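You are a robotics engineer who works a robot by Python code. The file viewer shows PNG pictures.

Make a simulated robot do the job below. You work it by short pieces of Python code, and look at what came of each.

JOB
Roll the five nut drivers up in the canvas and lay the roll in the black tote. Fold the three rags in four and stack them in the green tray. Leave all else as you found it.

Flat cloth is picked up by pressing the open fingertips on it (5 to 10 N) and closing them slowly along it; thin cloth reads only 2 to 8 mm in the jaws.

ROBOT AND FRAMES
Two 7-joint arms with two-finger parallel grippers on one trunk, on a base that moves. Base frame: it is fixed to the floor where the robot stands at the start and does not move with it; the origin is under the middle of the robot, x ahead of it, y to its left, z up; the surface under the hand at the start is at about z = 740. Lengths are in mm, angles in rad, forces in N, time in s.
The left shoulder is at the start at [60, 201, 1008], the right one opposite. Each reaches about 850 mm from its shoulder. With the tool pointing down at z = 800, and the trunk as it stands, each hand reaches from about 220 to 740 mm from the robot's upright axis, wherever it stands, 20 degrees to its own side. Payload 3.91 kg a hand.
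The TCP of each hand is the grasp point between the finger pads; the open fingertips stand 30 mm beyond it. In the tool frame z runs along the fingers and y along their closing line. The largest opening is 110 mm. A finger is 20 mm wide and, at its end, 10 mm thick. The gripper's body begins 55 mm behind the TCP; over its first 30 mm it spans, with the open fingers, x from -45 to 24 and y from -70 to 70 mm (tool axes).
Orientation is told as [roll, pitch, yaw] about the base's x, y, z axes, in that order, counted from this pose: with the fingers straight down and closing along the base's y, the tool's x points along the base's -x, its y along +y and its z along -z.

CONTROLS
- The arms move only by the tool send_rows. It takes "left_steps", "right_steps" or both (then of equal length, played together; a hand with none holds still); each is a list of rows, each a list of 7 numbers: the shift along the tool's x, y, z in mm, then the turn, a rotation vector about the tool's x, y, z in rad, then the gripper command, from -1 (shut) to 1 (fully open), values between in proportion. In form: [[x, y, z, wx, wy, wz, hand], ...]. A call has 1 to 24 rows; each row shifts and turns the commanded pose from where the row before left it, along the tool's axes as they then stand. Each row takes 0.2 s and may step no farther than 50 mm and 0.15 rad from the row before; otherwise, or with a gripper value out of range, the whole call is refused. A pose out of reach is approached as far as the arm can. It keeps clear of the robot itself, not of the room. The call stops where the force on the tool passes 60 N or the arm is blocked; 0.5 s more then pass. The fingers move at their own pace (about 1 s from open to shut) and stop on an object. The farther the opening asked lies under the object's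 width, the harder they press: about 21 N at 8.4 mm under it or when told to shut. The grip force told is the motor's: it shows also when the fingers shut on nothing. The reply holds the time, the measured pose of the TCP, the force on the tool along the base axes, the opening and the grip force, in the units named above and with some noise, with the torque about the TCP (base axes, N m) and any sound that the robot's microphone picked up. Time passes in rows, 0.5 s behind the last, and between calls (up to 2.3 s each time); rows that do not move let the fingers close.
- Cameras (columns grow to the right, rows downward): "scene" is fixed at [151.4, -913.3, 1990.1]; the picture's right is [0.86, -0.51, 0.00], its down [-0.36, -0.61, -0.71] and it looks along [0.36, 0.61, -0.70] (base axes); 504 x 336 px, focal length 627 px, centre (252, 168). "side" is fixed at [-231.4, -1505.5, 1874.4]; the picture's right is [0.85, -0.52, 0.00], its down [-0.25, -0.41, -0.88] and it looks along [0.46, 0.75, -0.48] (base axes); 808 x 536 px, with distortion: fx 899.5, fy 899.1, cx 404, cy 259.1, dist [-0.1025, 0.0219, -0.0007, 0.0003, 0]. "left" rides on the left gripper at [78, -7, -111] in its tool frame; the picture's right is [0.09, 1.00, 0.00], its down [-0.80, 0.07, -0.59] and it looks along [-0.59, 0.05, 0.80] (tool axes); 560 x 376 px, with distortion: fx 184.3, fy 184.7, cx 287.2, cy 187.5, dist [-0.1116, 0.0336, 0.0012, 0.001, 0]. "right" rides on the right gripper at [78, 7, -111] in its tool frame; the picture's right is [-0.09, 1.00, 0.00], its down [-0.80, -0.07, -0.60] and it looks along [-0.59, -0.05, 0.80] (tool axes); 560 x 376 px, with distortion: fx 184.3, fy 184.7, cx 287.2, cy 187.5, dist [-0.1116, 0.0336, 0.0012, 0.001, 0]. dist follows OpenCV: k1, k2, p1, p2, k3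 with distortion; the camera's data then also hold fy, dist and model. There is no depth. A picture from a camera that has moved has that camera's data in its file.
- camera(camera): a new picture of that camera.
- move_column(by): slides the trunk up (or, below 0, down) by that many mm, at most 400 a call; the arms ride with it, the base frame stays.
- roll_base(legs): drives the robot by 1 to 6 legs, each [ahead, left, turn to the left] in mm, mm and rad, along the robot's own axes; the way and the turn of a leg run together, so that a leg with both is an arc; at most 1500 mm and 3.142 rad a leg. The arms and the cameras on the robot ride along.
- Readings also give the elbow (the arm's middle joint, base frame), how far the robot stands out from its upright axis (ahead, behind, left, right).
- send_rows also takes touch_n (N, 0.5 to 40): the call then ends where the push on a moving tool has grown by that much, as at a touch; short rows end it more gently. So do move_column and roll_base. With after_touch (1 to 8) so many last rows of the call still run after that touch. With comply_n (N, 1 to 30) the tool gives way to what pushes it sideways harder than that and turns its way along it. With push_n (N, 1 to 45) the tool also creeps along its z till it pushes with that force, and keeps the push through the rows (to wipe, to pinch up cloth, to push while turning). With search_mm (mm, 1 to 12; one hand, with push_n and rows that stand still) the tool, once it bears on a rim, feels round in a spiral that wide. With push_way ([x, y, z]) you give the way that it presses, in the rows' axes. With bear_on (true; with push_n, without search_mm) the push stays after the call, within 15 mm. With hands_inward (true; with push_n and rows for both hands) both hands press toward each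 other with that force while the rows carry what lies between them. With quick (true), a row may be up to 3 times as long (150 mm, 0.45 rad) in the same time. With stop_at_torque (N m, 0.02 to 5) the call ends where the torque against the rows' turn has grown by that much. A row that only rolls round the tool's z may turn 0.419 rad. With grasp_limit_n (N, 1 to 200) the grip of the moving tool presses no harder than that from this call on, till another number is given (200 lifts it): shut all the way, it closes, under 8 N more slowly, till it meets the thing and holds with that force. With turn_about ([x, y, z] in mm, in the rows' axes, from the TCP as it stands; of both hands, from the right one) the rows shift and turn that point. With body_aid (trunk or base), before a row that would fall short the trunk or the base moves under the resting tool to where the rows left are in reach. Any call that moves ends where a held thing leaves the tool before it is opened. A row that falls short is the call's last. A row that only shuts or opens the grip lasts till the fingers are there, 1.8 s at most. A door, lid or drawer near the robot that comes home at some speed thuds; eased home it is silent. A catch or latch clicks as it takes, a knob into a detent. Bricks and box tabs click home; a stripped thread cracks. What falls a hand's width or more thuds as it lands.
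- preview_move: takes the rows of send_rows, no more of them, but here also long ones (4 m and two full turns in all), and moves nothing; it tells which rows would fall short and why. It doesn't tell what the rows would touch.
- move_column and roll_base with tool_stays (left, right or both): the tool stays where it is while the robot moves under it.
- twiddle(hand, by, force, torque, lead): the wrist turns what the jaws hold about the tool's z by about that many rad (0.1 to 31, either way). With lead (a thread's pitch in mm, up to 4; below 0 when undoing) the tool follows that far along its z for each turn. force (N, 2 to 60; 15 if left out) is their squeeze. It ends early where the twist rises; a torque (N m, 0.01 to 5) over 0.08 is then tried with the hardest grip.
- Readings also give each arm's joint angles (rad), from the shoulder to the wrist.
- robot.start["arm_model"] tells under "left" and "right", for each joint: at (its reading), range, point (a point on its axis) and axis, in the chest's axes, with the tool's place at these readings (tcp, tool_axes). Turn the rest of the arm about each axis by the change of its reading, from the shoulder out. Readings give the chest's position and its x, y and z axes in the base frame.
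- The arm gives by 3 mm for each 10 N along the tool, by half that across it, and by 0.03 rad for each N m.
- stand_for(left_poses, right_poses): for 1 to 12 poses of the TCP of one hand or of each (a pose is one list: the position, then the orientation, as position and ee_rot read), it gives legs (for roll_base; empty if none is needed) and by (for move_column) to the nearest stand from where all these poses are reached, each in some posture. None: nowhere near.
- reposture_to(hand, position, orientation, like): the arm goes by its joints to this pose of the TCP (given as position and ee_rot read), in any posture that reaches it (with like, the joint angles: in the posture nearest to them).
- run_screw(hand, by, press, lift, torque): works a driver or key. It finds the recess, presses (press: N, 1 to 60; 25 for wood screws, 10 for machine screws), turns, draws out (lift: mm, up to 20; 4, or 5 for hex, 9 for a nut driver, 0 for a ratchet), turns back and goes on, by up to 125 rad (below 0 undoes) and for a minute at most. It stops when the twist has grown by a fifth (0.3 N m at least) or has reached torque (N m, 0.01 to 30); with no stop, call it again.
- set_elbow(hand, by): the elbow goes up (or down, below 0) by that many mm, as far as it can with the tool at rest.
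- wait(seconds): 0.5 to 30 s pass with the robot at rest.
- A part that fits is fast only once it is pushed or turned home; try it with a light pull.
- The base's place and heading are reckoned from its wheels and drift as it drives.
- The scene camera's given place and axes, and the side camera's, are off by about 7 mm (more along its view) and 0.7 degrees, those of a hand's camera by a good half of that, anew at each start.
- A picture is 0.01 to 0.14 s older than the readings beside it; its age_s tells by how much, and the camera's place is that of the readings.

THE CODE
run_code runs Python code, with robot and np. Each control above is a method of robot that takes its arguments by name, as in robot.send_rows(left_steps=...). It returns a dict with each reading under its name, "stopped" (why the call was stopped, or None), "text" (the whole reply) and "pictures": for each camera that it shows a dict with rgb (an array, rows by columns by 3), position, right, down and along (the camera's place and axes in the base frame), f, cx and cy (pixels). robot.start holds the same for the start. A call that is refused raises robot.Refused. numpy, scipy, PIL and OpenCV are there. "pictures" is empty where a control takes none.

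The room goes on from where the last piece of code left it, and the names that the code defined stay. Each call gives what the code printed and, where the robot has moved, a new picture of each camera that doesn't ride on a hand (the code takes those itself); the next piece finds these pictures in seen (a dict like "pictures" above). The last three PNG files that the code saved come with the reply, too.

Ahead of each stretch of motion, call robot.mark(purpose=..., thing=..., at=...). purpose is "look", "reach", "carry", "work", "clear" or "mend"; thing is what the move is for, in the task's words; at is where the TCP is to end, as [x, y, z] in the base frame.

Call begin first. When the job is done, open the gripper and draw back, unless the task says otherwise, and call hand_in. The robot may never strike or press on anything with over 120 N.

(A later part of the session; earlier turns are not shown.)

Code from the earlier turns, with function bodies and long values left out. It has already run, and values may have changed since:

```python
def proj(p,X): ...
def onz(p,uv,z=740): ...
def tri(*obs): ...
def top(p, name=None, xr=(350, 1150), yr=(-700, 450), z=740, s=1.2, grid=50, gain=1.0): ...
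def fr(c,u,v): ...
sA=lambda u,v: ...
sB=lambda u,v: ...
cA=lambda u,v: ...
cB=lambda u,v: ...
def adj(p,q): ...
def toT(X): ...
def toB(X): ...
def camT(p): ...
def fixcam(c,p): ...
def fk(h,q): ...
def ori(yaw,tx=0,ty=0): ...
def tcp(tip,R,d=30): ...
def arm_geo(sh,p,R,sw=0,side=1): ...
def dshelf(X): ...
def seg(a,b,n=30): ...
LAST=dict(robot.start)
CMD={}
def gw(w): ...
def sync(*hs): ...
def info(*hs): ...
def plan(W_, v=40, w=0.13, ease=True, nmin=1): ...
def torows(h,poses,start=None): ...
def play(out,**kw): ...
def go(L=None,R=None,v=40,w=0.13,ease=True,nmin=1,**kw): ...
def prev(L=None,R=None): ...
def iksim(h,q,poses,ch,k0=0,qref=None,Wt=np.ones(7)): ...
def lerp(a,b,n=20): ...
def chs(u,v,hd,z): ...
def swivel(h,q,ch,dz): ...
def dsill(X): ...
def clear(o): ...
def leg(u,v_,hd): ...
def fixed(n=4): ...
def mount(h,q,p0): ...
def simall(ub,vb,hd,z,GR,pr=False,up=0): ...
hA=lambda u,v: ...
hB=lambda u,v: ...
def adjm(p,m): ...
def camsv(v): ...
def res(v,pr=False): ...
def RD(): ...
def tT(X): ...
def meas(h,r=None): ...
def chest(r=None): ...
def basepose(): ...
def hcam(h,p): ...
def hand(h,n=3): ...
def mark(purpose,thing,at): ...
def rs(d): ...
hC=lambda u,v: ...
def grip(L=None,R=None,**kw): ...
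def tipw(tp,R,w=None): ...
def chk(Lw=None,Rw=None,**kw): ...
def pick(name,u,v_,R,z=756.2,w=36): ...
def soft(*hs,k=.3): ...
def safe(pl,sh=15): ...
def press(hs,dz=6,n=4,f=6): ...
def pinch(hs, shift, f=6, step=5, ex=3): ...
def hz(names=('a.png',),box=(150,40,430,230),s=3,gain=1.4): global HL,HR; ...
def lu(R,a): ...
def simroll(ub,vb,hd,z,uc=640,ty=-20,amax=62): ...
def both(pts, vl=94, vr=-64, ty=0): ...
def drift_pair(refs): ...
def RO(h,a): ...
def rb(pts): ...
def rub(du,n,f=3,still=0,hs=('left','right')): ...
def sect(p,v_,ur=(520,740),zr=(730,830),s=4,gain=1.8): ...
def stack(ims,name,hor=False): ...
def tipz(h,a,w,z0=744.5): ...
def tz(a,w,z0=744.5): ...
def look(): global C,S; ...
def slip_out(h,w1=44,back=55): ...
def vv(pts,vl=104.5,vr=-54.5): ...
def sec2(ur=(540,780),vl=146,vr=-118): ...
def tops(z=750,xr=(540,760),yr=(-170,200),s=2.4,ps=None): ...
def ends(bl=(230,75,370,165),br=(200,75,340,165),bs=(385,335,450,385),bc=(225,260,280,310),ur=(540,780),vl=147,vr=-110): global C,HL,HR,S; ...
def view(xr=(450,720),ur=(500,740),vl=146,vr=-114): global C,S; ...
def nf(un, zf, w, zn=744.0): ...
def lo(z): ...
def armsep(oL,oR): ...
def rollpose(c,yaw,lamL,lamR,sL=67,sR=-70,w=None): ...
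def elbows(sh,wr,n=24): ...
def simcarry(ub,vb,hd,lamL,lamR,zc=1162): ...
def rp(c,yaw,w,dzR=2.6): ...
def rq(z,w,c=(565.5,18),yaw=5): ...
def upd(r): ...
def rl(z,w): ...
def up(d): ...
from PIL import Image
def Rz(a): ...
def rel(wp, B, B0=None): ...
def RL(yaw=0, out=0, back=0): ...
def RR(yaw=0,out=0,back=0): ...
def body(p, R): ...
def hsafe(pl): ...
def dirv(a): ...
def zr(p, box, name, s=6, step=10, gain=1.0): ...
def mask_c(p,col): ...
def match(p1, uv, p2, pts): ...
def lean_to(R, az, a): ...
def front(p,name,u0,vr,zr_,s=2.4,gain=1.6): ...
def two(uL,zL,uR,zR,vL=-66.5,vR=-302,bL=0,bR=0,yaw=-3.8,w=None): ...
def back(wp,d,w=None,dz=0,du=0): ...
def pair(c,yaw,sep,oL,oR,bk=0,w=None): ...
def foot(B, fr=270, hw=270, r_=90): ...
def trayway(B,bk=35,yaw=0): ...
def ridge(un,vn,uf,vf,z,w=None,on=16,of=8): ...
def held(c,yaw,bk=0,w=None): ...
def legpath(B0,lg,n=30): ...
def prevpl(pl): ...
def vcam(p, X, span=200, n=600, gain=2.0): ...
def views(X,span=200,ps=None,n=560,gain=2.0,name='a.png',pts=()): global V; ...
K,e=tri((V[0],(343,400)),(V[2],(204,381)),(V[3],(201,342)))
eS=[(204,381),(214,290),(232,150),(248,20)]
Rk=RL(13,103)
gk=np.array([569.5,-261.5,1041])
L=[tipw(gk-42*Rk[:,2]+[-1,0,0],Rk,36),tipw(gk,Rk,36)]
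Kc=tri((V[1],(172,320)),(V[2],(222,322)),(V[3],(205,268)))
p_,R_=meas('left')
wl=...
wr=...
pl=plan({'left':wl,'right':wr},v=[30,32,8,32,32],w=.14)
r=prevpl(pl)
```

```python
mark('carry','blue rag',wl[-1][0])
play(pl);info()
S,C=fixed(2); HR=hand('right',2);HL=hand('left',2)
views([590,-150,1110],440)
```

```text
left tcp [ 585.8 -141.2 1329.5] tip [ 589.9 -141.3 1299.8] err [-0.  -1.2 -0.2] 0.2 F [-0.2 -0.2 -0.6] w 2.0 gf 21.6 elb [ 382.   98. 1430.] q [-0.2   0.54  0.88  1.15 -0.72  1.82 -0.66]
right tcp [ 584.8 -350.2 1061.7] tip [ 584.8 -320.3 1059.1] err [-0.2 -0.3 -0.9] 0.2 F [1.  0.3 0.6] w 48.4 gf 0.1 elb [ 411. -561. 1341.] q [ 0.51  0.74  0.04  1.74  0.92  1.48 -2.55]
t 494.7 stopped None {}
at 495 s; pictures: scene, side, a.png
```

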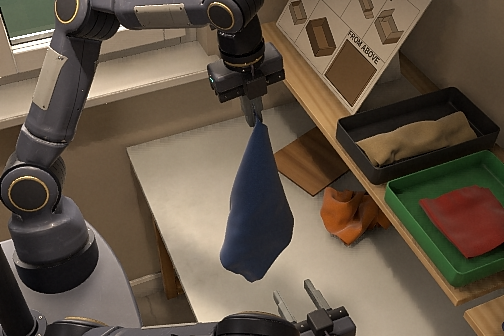

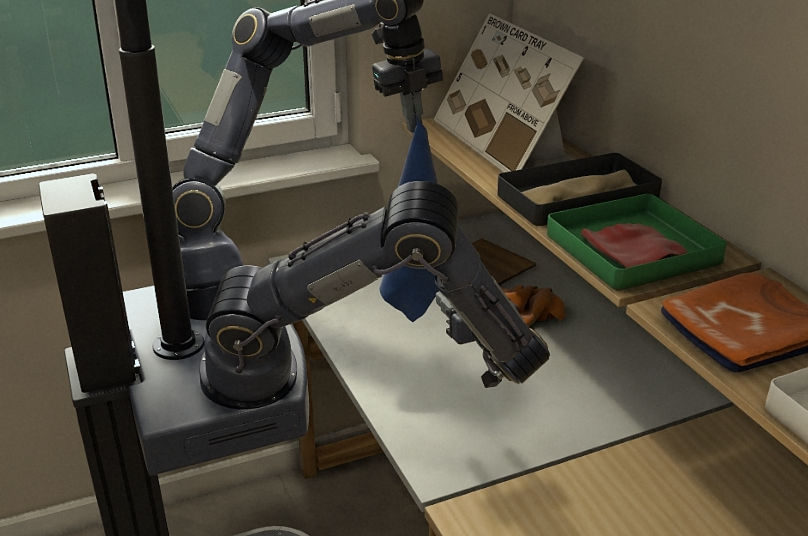

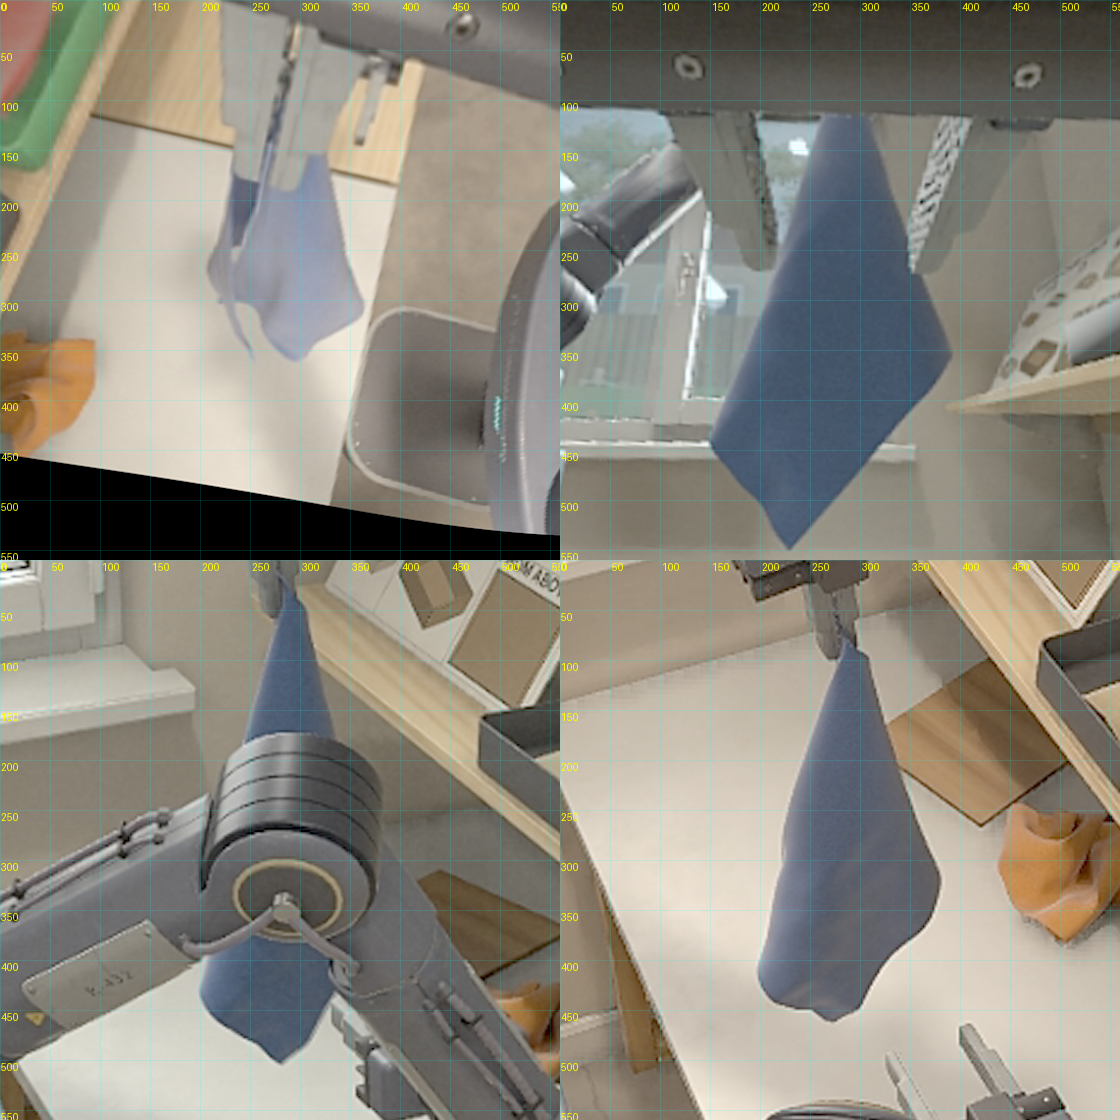

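```python
S,C=fixed(3); HR=hand('right',4);HL=hand('left',8)
views([595,-130,1100],200,ps=(HL,),n=900,gain=1.5)
I=Image.open('a.png').crop((0,0,900,900));I.save('b.png');VL_=V[0]
views([590,-150,1080],330,ps=(HR,C),name='a.png')
```

```text
at 497 s; pictures: b.png, a.png
```

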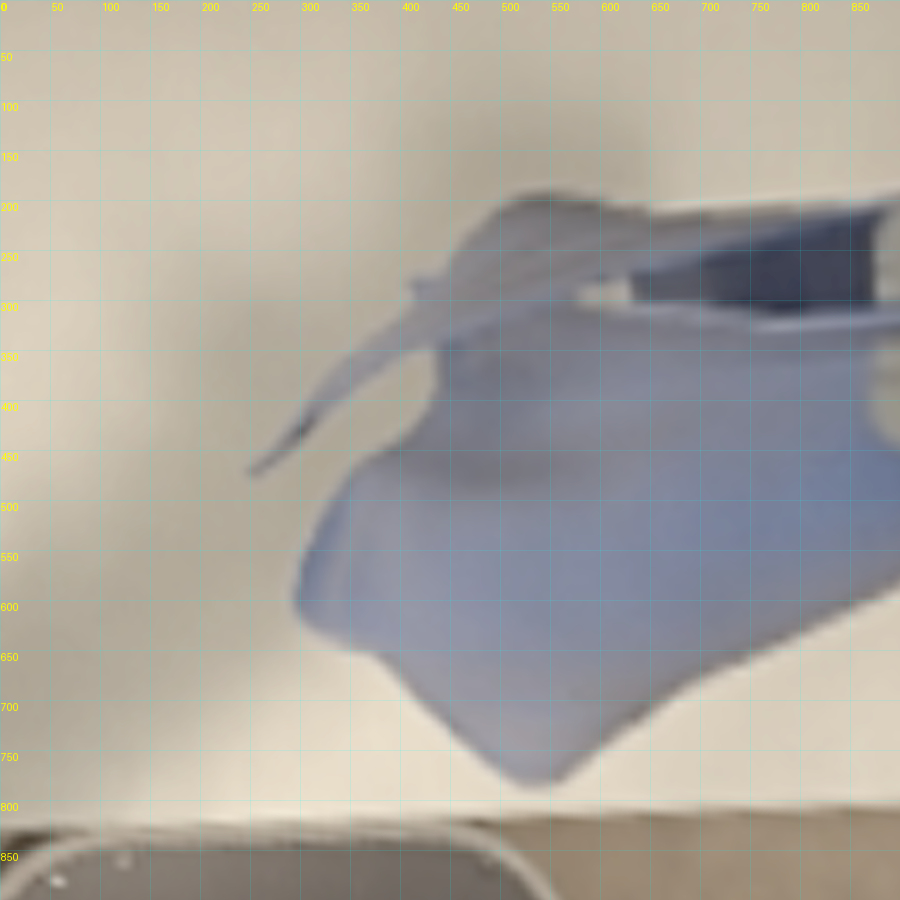

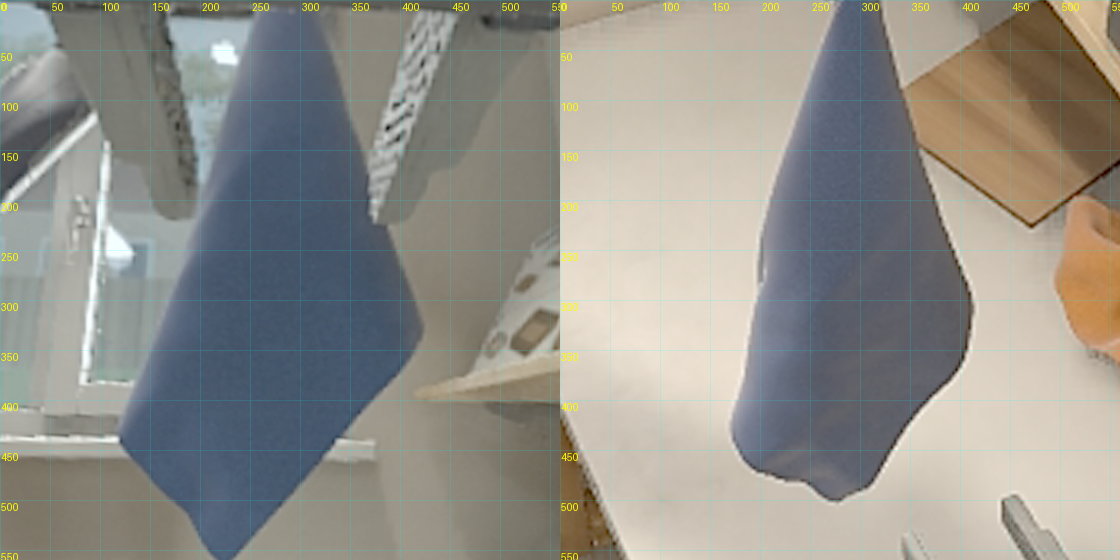

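```python
tl=meas('left')[0]+30*meas('left')[1][:,2]
for nm,uv in (('B',(245,475)),('Bmid',(420,310)),('ridge',(530,192)),('D',(405,283)),('near1',(295,605)),('near2',(535,788))):
    print(nm,[(onz(VL_,np.array([uv],float),z)[0]-tl).round().tolist() for z in (1070,1040)])
print(tri((V[0],(423,327)),(V[1],(412,310))),tri((V[0],(120,440)),(V[1],(172,440))),tri((V[0],(225,565)),(V[1],(278,500))))
for T_,yw in (((540,-230,1300),-150),((540,-230,1300),-170),((520,-280,1290),-170),((560,-180,1300),-150),((500,-200,1300),-165)):
    for az,a_ in ((150,10),(110,15)):
        w_=[tipw(tl+(np.array(T_)-tl)*s_,lean_to(RL(yw*s_,0),180+(az-180)*s_,8+(a_-8)*s_)) for s_ in (1/3,2/3,1)]
        p2=plan({'left':w_},v=30,w=.14);c=clear(iksim('left',LAST['left_joint angles'],[(x,y) for x,y,_ in p2['left']],chest()));print(T_,yw,az,a_,c['err'],c['q'],robot.preview_move(left_steps=torows('left',p2['left'][:24]))['text'][:60])
```

```text
B [[1.0, 54.0, -230.0], [3.0, 52.0, -260.0]]
Bmid [[42.0, 13.0, -230.0], [47.0, 7.0, -260.0]]
ridge [[72.0, -15.0, -230.0], [80.0, -23.0, -260.0]]
D [[48.0, 16.0, -230.0], [54.0, 11.0, -260.0]]
near1 [[-30.0, 42.0, -230.0], [-30.0, 39.0, -260.0]]
near2 [[-74.0, -16.0, -230.0], [-78.0, -23.0, -260.0]]
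(array([ 664.8, -177.7, 1047.1]), [0.0, 0.0]) (array([ 509.1, -170. ,  990. ]), [0.8, 0.8]) (array([ 565.2, -203.2,  938.9]), [0.1, 0.1])
(540, -230, 1300) -150 150 10 0 [-0.23, 0.78, 1.35, 1.18, -0.98, 1.92, -2.89] every row is in reach
(540, -230, 1300) -150 110 15 0 [-0.09, 0.77, 1.44, 1.24, -0.89, 1.8, -2.89] every row is in reach
(540, -230, 1300) -170 150 10 11 [-0.21, 0.93, 1.59, 1.18, -1.17, 2.01, -3.0] left hand would fall short: row 22, 23 (row 22: joint 6, 7 a
(540, -230, 1300) -170 110 15 0 [-0.1, 0.96, 1.72, 1.24, -1.13, 1.97, -3.0] left hand would fall short: row 23 (row 23: joint 6, 7 at it
(520, -280, 1290) -170 150 10 0 [-0.36, 0.94, 1.47, 1.14, -1.14, 2.0, -3.0] left hand would fall short: row 23 (row 23: joint 6, 7 at it
(520, -280, 1290) -170 110 15 0 [-0.22, 0.93, 1.55, 1.22, -1.06, 1.86, -3.0] every row is in reach
(560, -180, 1300) -150 150 10 0 [-0.07, 0.72, 1.39, 1.23, -0.95, 1.91, -2.99] every row is in reach
(560, -180, 1300) -150 110 15 0 [0.07, 0.72, 1.48, 1.26, -0.86, 1.81, -2.99] every row is in reach
(500, -200, 1300) -165 150 10 0 [-0.1, 0.74, 1.53, 1.35, -0.94, 1.95, -3.0] every row is in reach
(500, -200, 1300) -165 110 15 0 [0.05, 0.75, 1.64, 1.4, -0.87, 1.83, -3.0] every row is in reach
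at 497 s; pictures: scene, side
```

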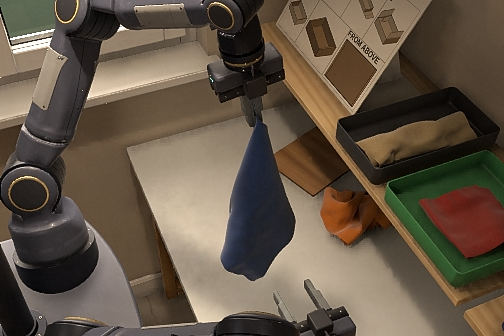

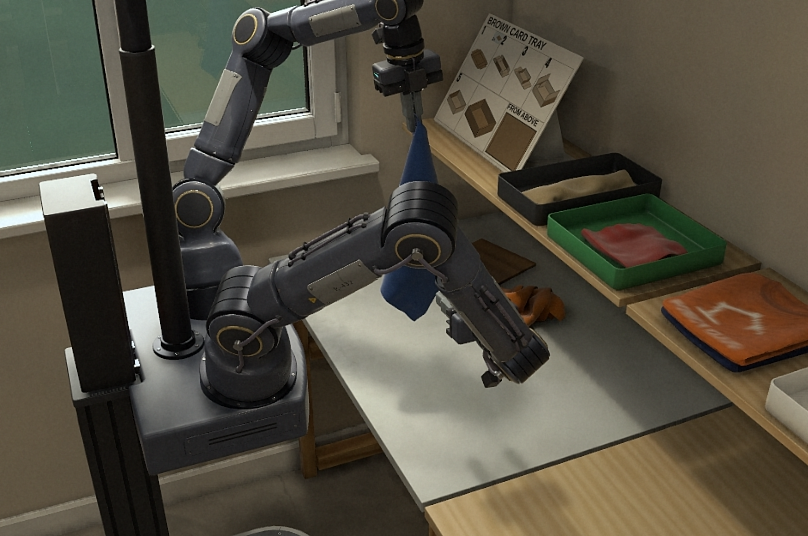

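```python
T_=np.array([505,-195,1300.]);yw=-163
L=[tipw(tl+(T_-tl)*s_,lean_to(RL(yw*s_,0),180-45*s_,8+3*s_)) for s_ in (1/3,2/3,1)]
R=[tipw([585,-328,1064],RR(12,86),46),tipw([582,-333,1070],RR(24,87),42),tipw([572,-330,1075],RR(34,88),40)]
pl=plan({'left':L,'right':R},v=30,w=.135);hsafe(pl);safe(pl);r=prevpl(pl)
assert 'every row' in r['text']
mark('reach','blue rag',R[-1][0])
play(pl);info()
S,C=fixed(2); HR=hand('right',2);HL=hand('left',2)
views([510,-210,1090],330)
```

```text
left hand to shelf+bins 274.0 lowest body z 1370.0 max v -40.0
right hand to shelf+bins 89.0 lowest body z 971.0 max v -296.0
hand-hand 260.0
left 23 {'shelf': 449, 'elbv': 117, 'sill': 393, 'err': 0, 'elb': [439.0, 111.0, 1385.0], 'q': [-0.03, 0.73, 1.55, 1.37, -0.9, 1.9, -3.0]}
right 23 {'shelf': 94, 'elbv': -532, 'sill': 782, 'err': 0, 'elb': [470.0, -532.0, 1291.0], 'q': [0.37, 0.97, 0.08, 1.29, 0.6, 1.96, -2.39]}
every row is in reach
left tcp [ 500.7 -191.9 1329.4] tip [ 504.8 -195.8 1299.9] err [-0.2 -0.9 -0. ] 0.3 F [ 0.  -0.3 -0.3] w 2.0 gf 20.7 elb [ 439.  108. 1384.] q [-0.04  0.73  1.56  1.37 -0.91  1.92 -3.  ]
right tcp [ 588.6 -354.9 1075.5] tip [ 571.8 -330.  1074.4] err [-0.2 -0.  -0.5] 0.3 F [ 1.  -0.2  0.5] w 39.4 gf 0.1 elb [ 465. -540. 1289.] q [ 0.4   0.96  0.14  1.31  0.57  1.94 -2.38]
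t 501.7 stopped None {}
at 502 s; pictures: scene, side, a.png
```

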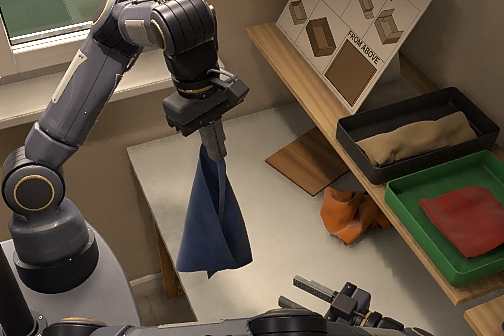

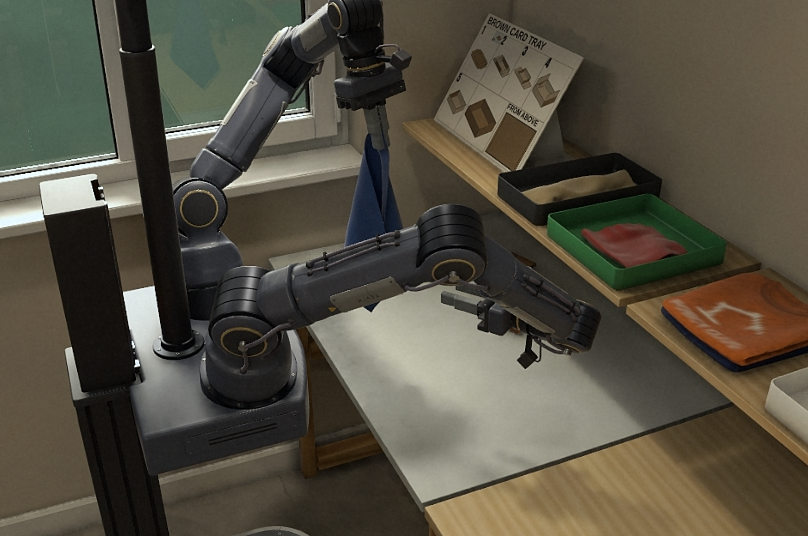

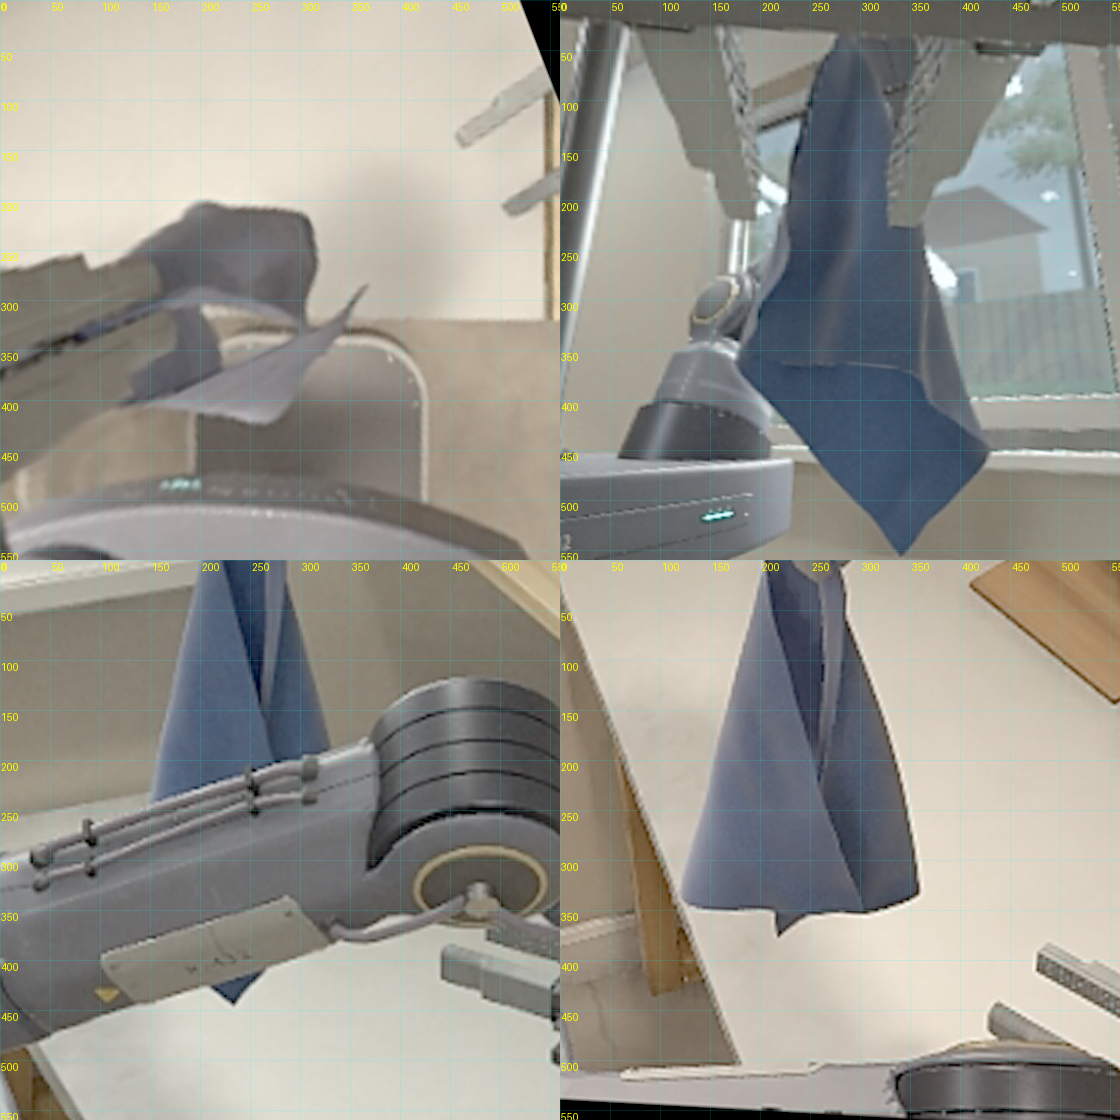

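```python
S,C=fixed(3); HR=hand('right',6);HL=hand('left',4)
B0,e=tri((V[0],(367,286)),(V[3],(303,352)));print(B0,e)
views(B0+[-10,10,10],160,pts=[B0],gain=2.2)
```

```text
[ 506.2 -260.8 1085.3] [0.3, 0.3]
at 503 s; pictures: a.png
```

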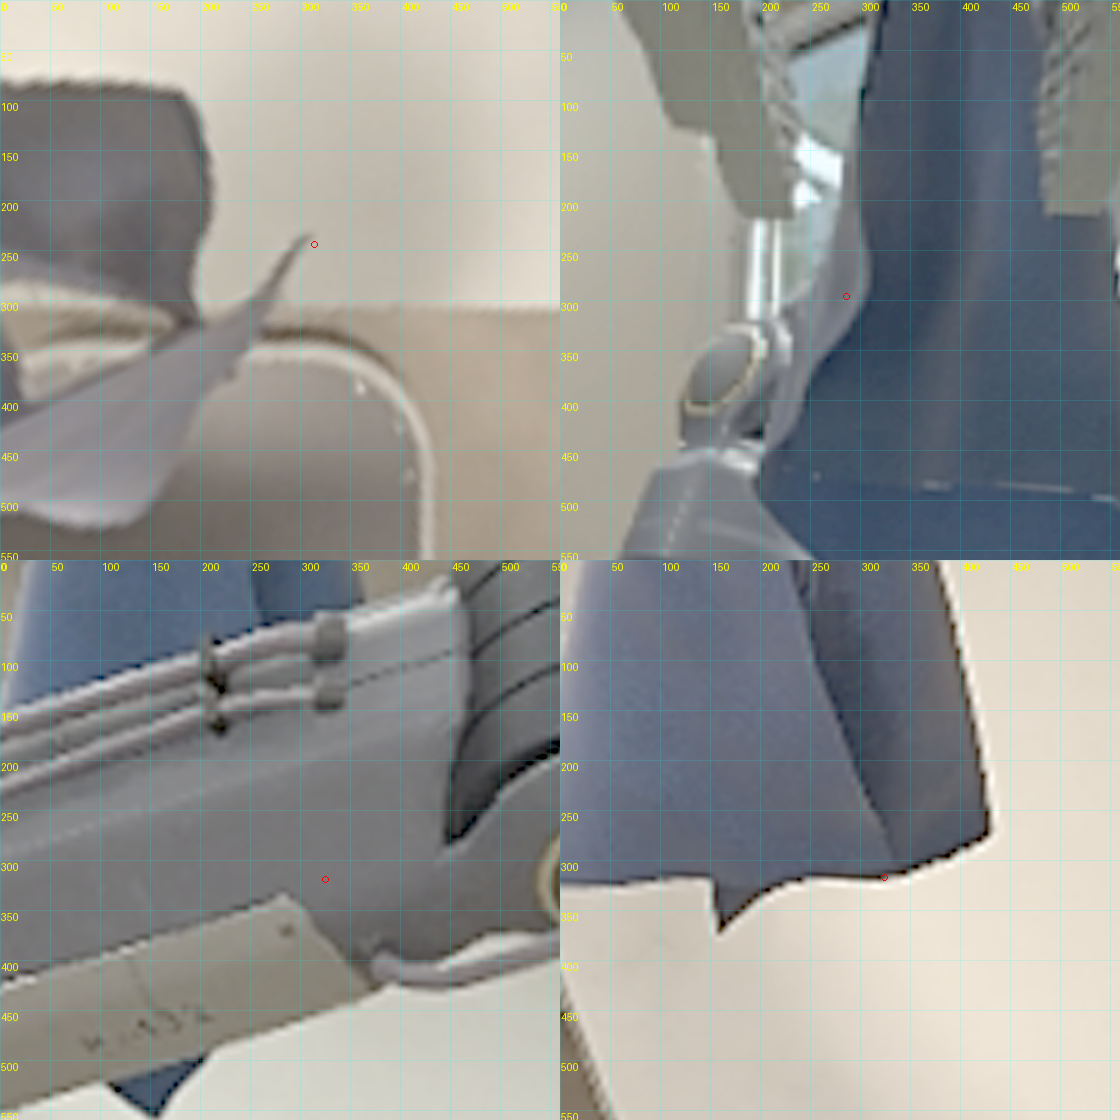

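```python
B0,e=tri((V[0],(310,235)),(V[1],(310,280)),(V[3],(340,312)));print(B0,e)
rimC=[(340,313),(250,318),(150,319),(0,323)]
for uv in ((285,335),(247,380),(215,440)):print('rim',match(V[1],uv,V[3],rimC))
eC=[(340,313),(300,215),(255,100),(235,0)]
for uv in ((303,230),(300,150),(310,60)):print('edge',match(V[1],uv,V[3],eC))
print('D panel',match(V[0],(212,200),V[1],[(230,480),(400,487),(560,500)]),match(V[0],(195,310),V[1],[(230,480),(400,487),(560,500)]))
```

```text
[ 510.8 -260.1 1088. ] [1.9, 2.4, 1.8]
rim (array([ 498.9, -252. , 1078.1]), [0.1, 0.1])
rim (array([ 475.4, -239.6, 1071.7]), [0.2, 0.2])
rim (array([ 445.5, -220.2, 1060. ]), [0.2, 0.2])
edge (array([ 505.8, -252.6, 1107.7]), [0.0, 0.0])
edge (array([ 498.6, -243.8, 1139.5]), [0.1, 0.1])
edge (array([ 492.8, -229.9, 1181.7]), [0.1, 0.1])
D panel (array([ 519.7, -228.3, 1037.5]), [0.3, 0.3]) (array([ 484. , -222.6, 1042.4]), [0.3, 0.3])
at 503 s; pictures: none, as the robot has not moved
```

```python
Rb=RR(45,73);eb=np.array([507.3,-255.1,1103.8]);gb2=np.array([486,-243.8,1094.3])
R=[tipw(eb-22*Rb[:,2],Rb,32),tipw(eb-1*dirv(45),Rb,32),tipw(gb2,Rb,32)]
pl=plan({'right':R},v=[20,11,10],w=.08);hsafe(pl);safe(pl);r=prevpl(pl)
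assert 'every row' in r['text']
mark('reach','blue rag',R[-1][0])
play(pl);info('right')
S,C=fixed(2); HR=hand('right',3);HL=hand('left',3)
views(gb2,130,gain=2.2)
```

```text
right hand to shelf+bins 90.0 lowest body z 990.0 max v -201.0
right 11 {'shelf': 99, 'elbv': -495, 'sill': 782, 'err': 0, 'elb': [431.0, -495.0, 1370.0], 'q': [0.18, 0.72, 0.17, 1.68, 0.46, 1.64, -2.37]}
every row is in reach
right tcp [ 505.8 -264.4 1102.2] tip [ 485.7 -244.  1093.5] err [-0.4 -0.3 -0.9] 0.4 F [ 1.1 -0.1  0.5] w 32.3 gf 0.0 elb [ 428. -499. 1370.] q [ 0.2   0.72  0.2   1.69  0.45  1.63 -2.37]
t 505.4 stopped None {}
at 505 s; pictures: scene, side, a.png
```

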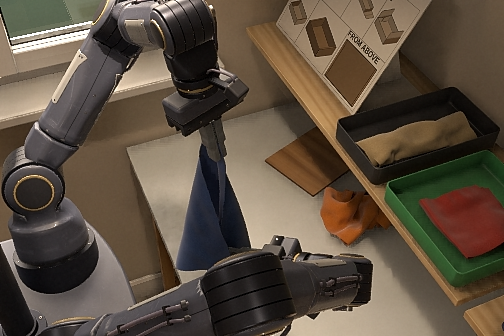

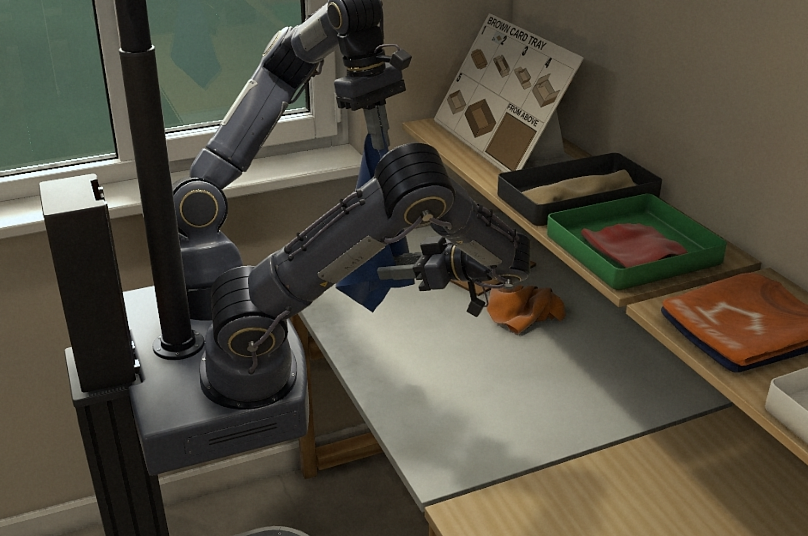

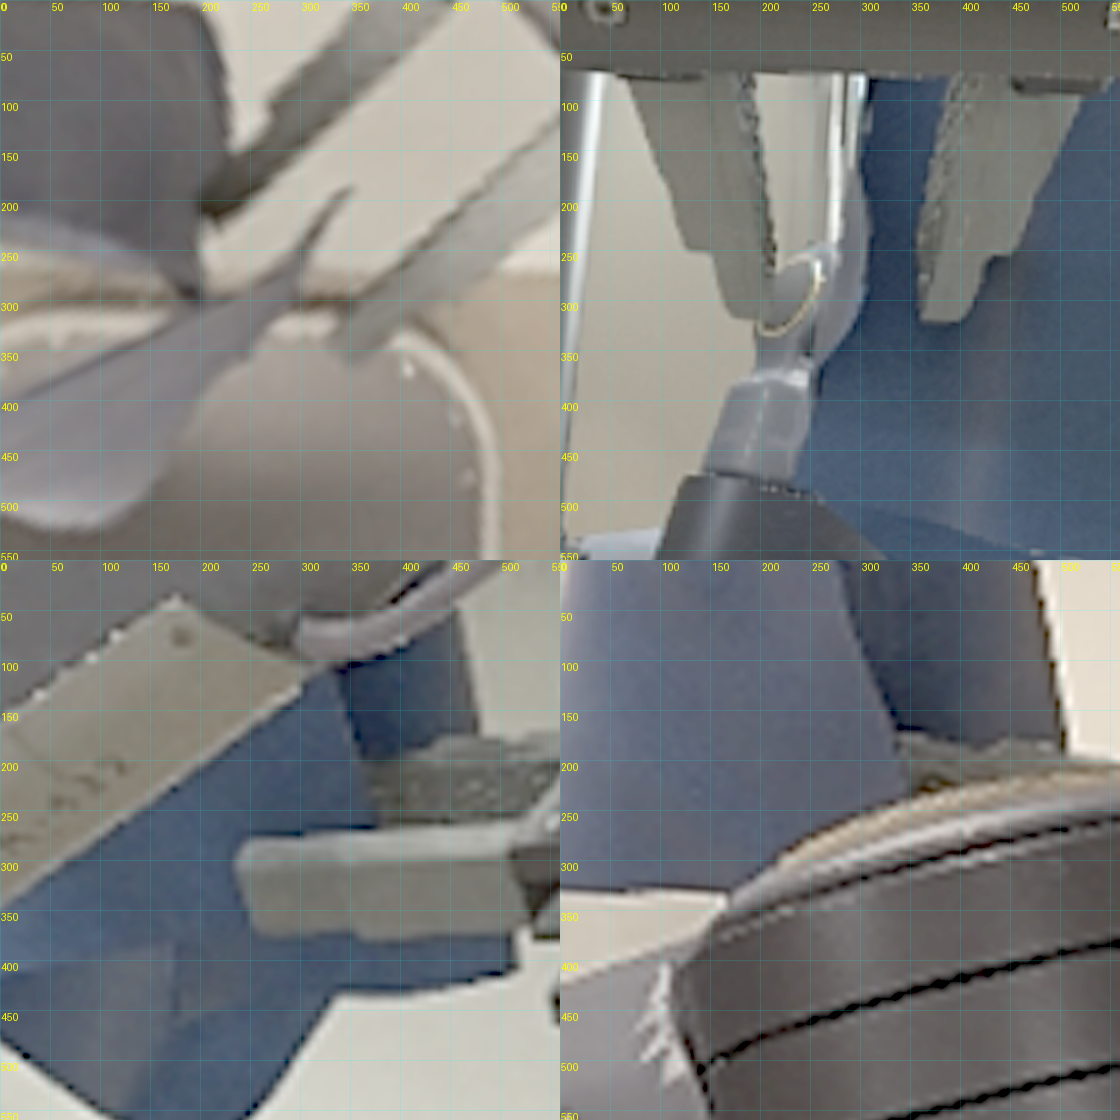

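```python
mark('work','blue rag',CMD['right'][0])
grip(R=0);info('right')
assert LAST['right_width']>1.2
wl=[tipw([520,-160,1265],lean_to(RL(-105,0),125,10)),tipw([540,-105,1190],lean_to(RL(-45,0),105,9)),tipw([555,-58,1070],RL(0,8))]
wr=[tipw([505,-258,1088],RR(32,62)),tipw([535,-280,1078],RR(15,40)),tipw([555,-292,1070],RR(0,8))]
pl=plan({'left':wl,'right':wr},v=25,w=.13);hsafe(pl);safe(pl);r=prevpl(pl)
print([round(np.linalg.norm(a[0]+30*a[1][:,2]-b[0]-30*b[1][:,2])) for a,b in zip(pl['left'],pl['right'])])
assert 'every row' in r['text']
mark('work','blue rag',wr[-1][0])
play(pl);info()
S,C=fixed(2); HR=hand('right',2);HL=hand('left',2)
front(S,'a.png',555,(-360,20),(760,1130),2.2)
stack([HL['rgb'],HR['rgb']],'b.png',True)
```

```text
right tcp [ 506.1 -264.4 1102.6] tip [ 485.9 -244.  1093.9] err [-0.2 -0.3 -0.5] 0.4 F [ 1.1 -0.2  0.7] w 2.0 gf 20.9 elb [ 428. -499. 1370.] q [ 0.2   0.72  0.2   1.69  0.45  1.63 -2.37]
t 506.4 stopped None {}
left hand to shelf+bins 217.0 lowest body z 1151.0 max v 64.0
right hand to shelf+bins 144.0 lowest body z 1036.0 max v -203.0
hand-hand 125.0
left 23 {'shelf': 330, 'elbv': 196, 'sill': 385, 'err': 0, 'elb': [359.0, 196.0, 1403.0], 'q': [0.42, 0.49, 0.94, 1.89, -0.64, 1.14, -0.76]}
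right 23 {'shelf': 179, 'elbv': -446, 'sill': 781, 'err': 0, 'elb': [313.0, -446.0, 1458.0], 'q': [-0.34, 0.33, -0.08, 1.89, -0.21, 0.99, -1.18]}
every row is in reach
[212, 211, 210, 209, 208, 206, 205, 203, 203, 203, 203, 204, 205, 206, 207, 208, 209, 211, 213, 217, 222, 230, 234]
left tcp [ 555.7  -54.1 1099.9] tip [ 555.7  -58.4 1070.2] err [ 0.7 -0.3  0.2] 0.4 F [-0.6 -0.5 -0.6] w 2.0 gf 21.0 elb [ 356.  194. 1405.] q [ 0.42  0.48  0.93  1.9  -0.64  1.13 -0.77]
right tcp [ 555.  -295.5 1099.8] tip [ 555.1 -291.3 1070.1] err [0.  0.7 0.1] 0.2 F [ 0.3 -0.1  0.1] w 2.0 gf 20.7 elb [ 310. -448. 1459.] q [-0.34  0.32 -0.08  1.9  -0.22  0.99 -1.18]
t 512.3 stopped None {}
at 513 s; pictures: scene, side, a.png, b.png
```

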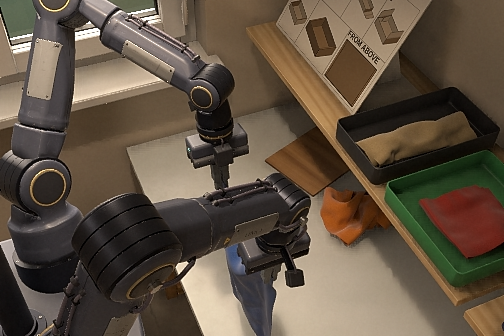

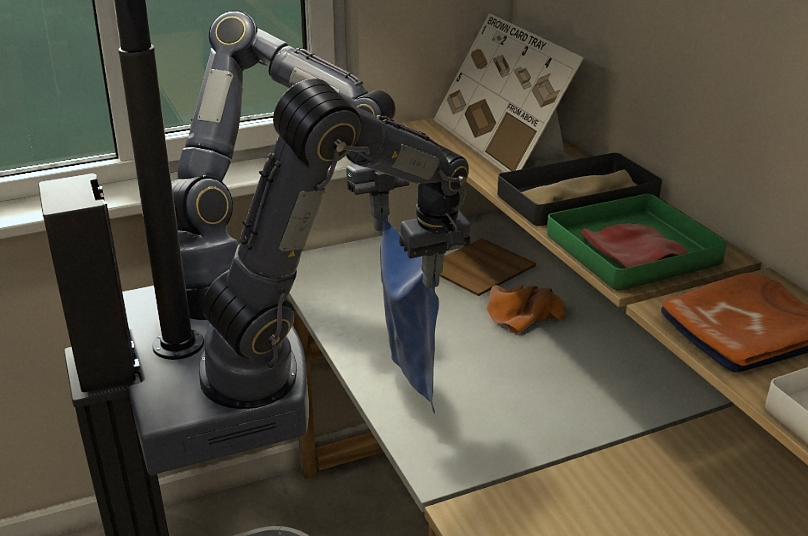

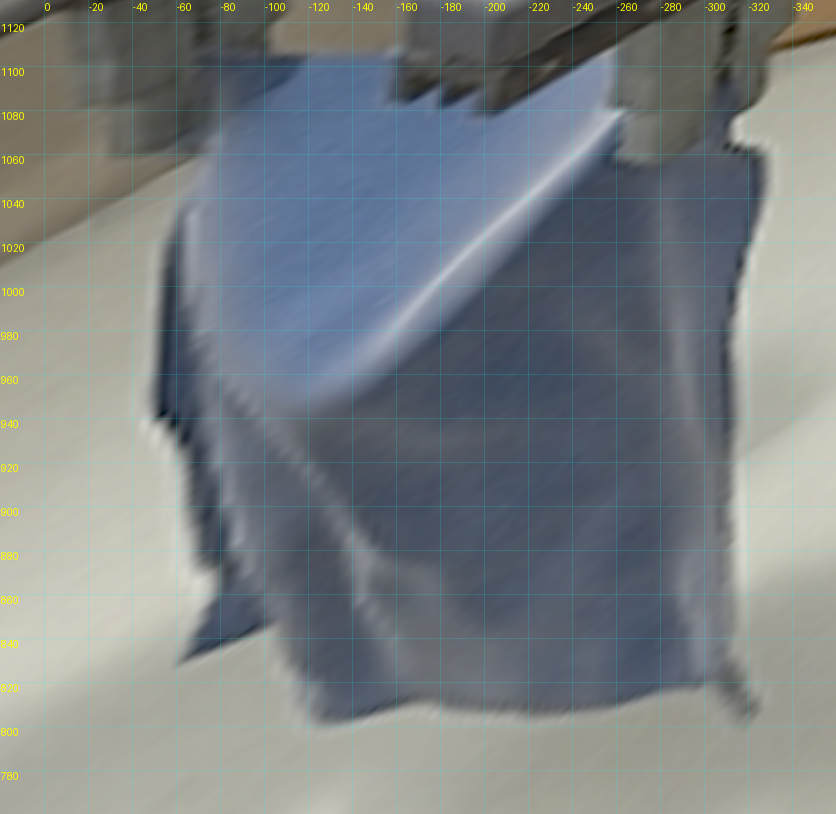

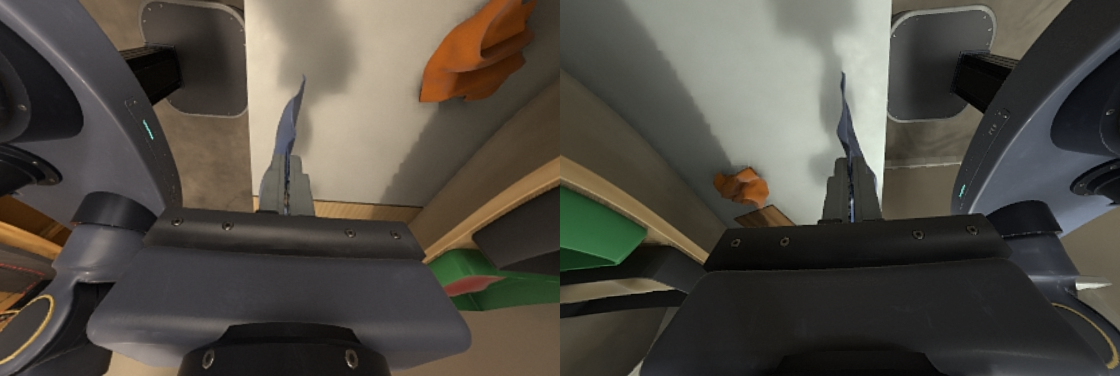

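```python
import inspect
info()
S,C=fixed(4)
HL=hand('left',3);HR=hand('right',3)
views([555,-175,940],420)
front(S,'b.png',555,(-360,20),(740,1140))
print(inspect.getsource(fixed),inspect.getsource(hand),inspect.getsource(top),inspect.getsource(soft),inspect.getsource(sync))
print(CMD['left'][1].round(2),CMD['right'][1].round(2))
```

```text
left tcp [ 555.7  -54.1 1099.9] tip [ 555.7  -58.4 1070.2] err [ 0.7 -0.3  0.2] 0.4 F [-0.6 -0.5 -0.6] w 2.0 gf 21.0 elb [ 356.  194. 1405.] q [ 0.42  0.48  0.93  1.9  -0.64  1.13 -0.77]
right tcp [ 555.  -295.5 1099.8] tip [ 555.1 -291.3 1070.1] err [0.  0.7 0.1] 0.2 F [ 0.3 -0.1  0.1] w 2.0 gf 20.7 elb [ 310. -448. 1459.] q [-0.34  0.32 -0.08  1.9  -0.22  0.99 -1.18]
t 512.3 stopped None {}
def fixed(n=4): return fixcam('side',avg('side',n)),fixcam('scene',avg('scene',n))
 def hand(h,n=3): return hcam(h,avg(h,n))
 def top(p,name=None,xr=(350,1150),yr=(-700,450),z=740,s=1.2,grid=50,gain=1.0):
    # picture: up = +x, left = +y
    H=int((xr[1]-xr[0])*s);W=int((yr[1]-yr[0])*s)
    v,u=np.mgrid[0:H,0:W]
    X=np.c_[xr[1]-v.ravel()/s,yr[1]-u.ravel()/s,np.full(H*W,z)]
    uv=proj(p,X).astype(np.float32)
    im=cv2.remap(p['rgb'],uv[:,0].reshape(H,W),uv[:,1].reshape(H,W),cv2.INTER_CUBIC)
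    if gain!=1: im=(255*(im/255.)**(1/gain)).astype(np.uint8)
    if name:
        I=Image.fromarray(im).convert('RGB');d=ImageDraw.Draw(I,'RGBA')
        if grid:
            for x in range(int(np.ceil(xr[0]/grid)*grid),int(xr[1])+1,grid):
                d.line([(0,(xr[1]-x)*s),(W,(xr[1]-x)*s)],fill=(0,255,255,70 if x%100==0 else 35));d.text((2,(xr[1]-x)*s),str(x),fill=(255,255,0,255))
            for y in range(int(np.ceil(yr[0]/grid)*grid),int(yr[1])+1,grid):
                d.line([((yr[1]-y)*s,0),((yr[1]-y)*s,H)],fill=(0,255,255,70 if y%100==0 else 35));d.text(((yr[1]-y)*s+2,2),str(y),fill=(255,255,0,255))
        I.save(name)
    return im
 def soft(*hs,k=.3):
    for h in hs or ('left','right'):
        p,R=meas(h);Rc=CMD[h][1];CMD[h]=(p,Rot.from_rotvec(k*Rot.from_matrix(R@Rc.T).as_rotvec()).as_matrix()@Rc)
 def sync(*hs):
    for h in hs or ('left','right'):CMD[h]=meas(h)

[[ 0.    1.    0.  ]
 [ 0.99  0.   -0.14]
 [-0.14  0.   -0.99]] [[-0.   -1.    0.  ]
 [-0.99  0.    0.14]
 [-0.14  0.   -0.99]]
at 515 s; pictures: a.png, b.png
```

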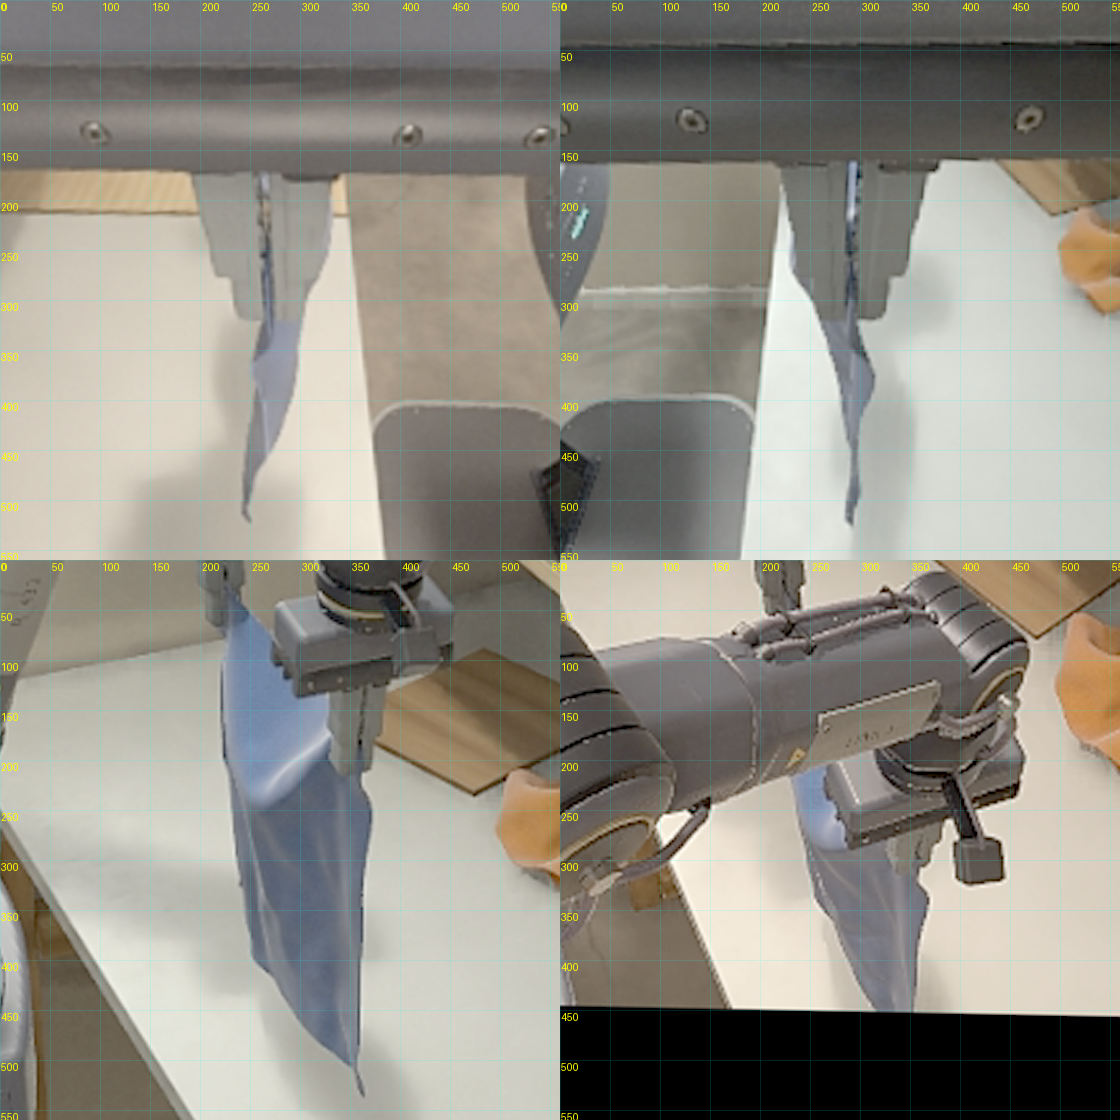

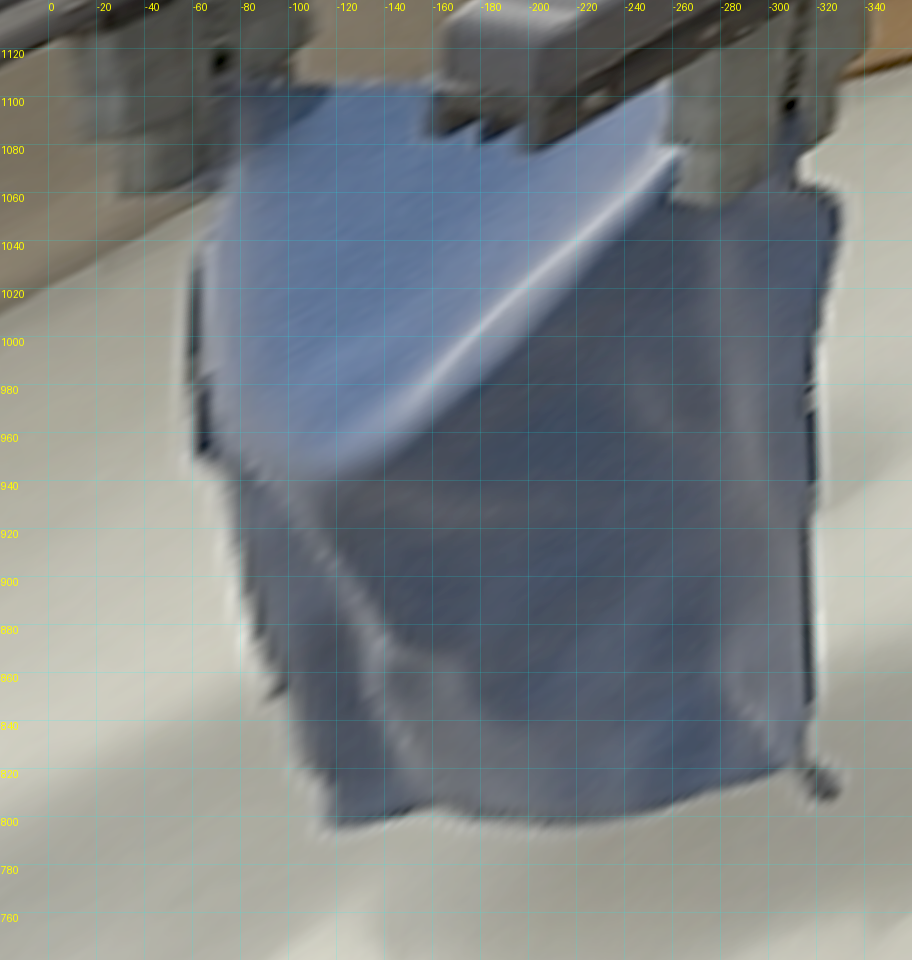

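```python
mark('work','blue rag',[555,-50,1100])
def twoB(u,z,vL=-50,vR=-300,b=0,yaw=0,uR=None,zR=None,bR=None,w=None,o=8):
    return tipw([u,vL,z],RL(yaw,o,b),w),tipw([u if uR is None else uR,vR,z if zR is None else zR],RR(yaw,o,b if bR is None else bR),w)
a,b=twoB(555,1070,-50,-299)
go([a],[b],v=5)
r=upd(robot.wait(seconds=0.6))
info()
S,C=fixed(4)
HL=hand('left',3);HR=hand('right',3)
views([555,-175,940],420)
front(S,'b.png',555,(-360,20),(740,1140))
```

```text
left tcp [ 555.1  -46.2 1099.7] tip [ 555.1  -50.5 1070. ] err [ 0.1 -0.4 -0. ] 0.2 F [-0.  -0.4 -0.5] w 2.0 gf 21.2 elb [ 351.  197. 1406.] q [ 0.44  0.47  0.93  1.9  -0.62  1.13 -0.79]
right tcp [ 554.5 -303.  1099.1] tip [ 554.6 -298.8 1069.4] err [-0.5  0.2 -0.6] 0.2 F [ 0.1 -0.2  0. ] w 2.0 gf 20.9 elb [ 309. -450. 1459.] q [-0.33  0.31 -0.08  1.91 -0.22  0.98 -1.2 ]
t 516.6 stopped None {}
at 517 s; pictures: scene, side, a.png, b.png
```

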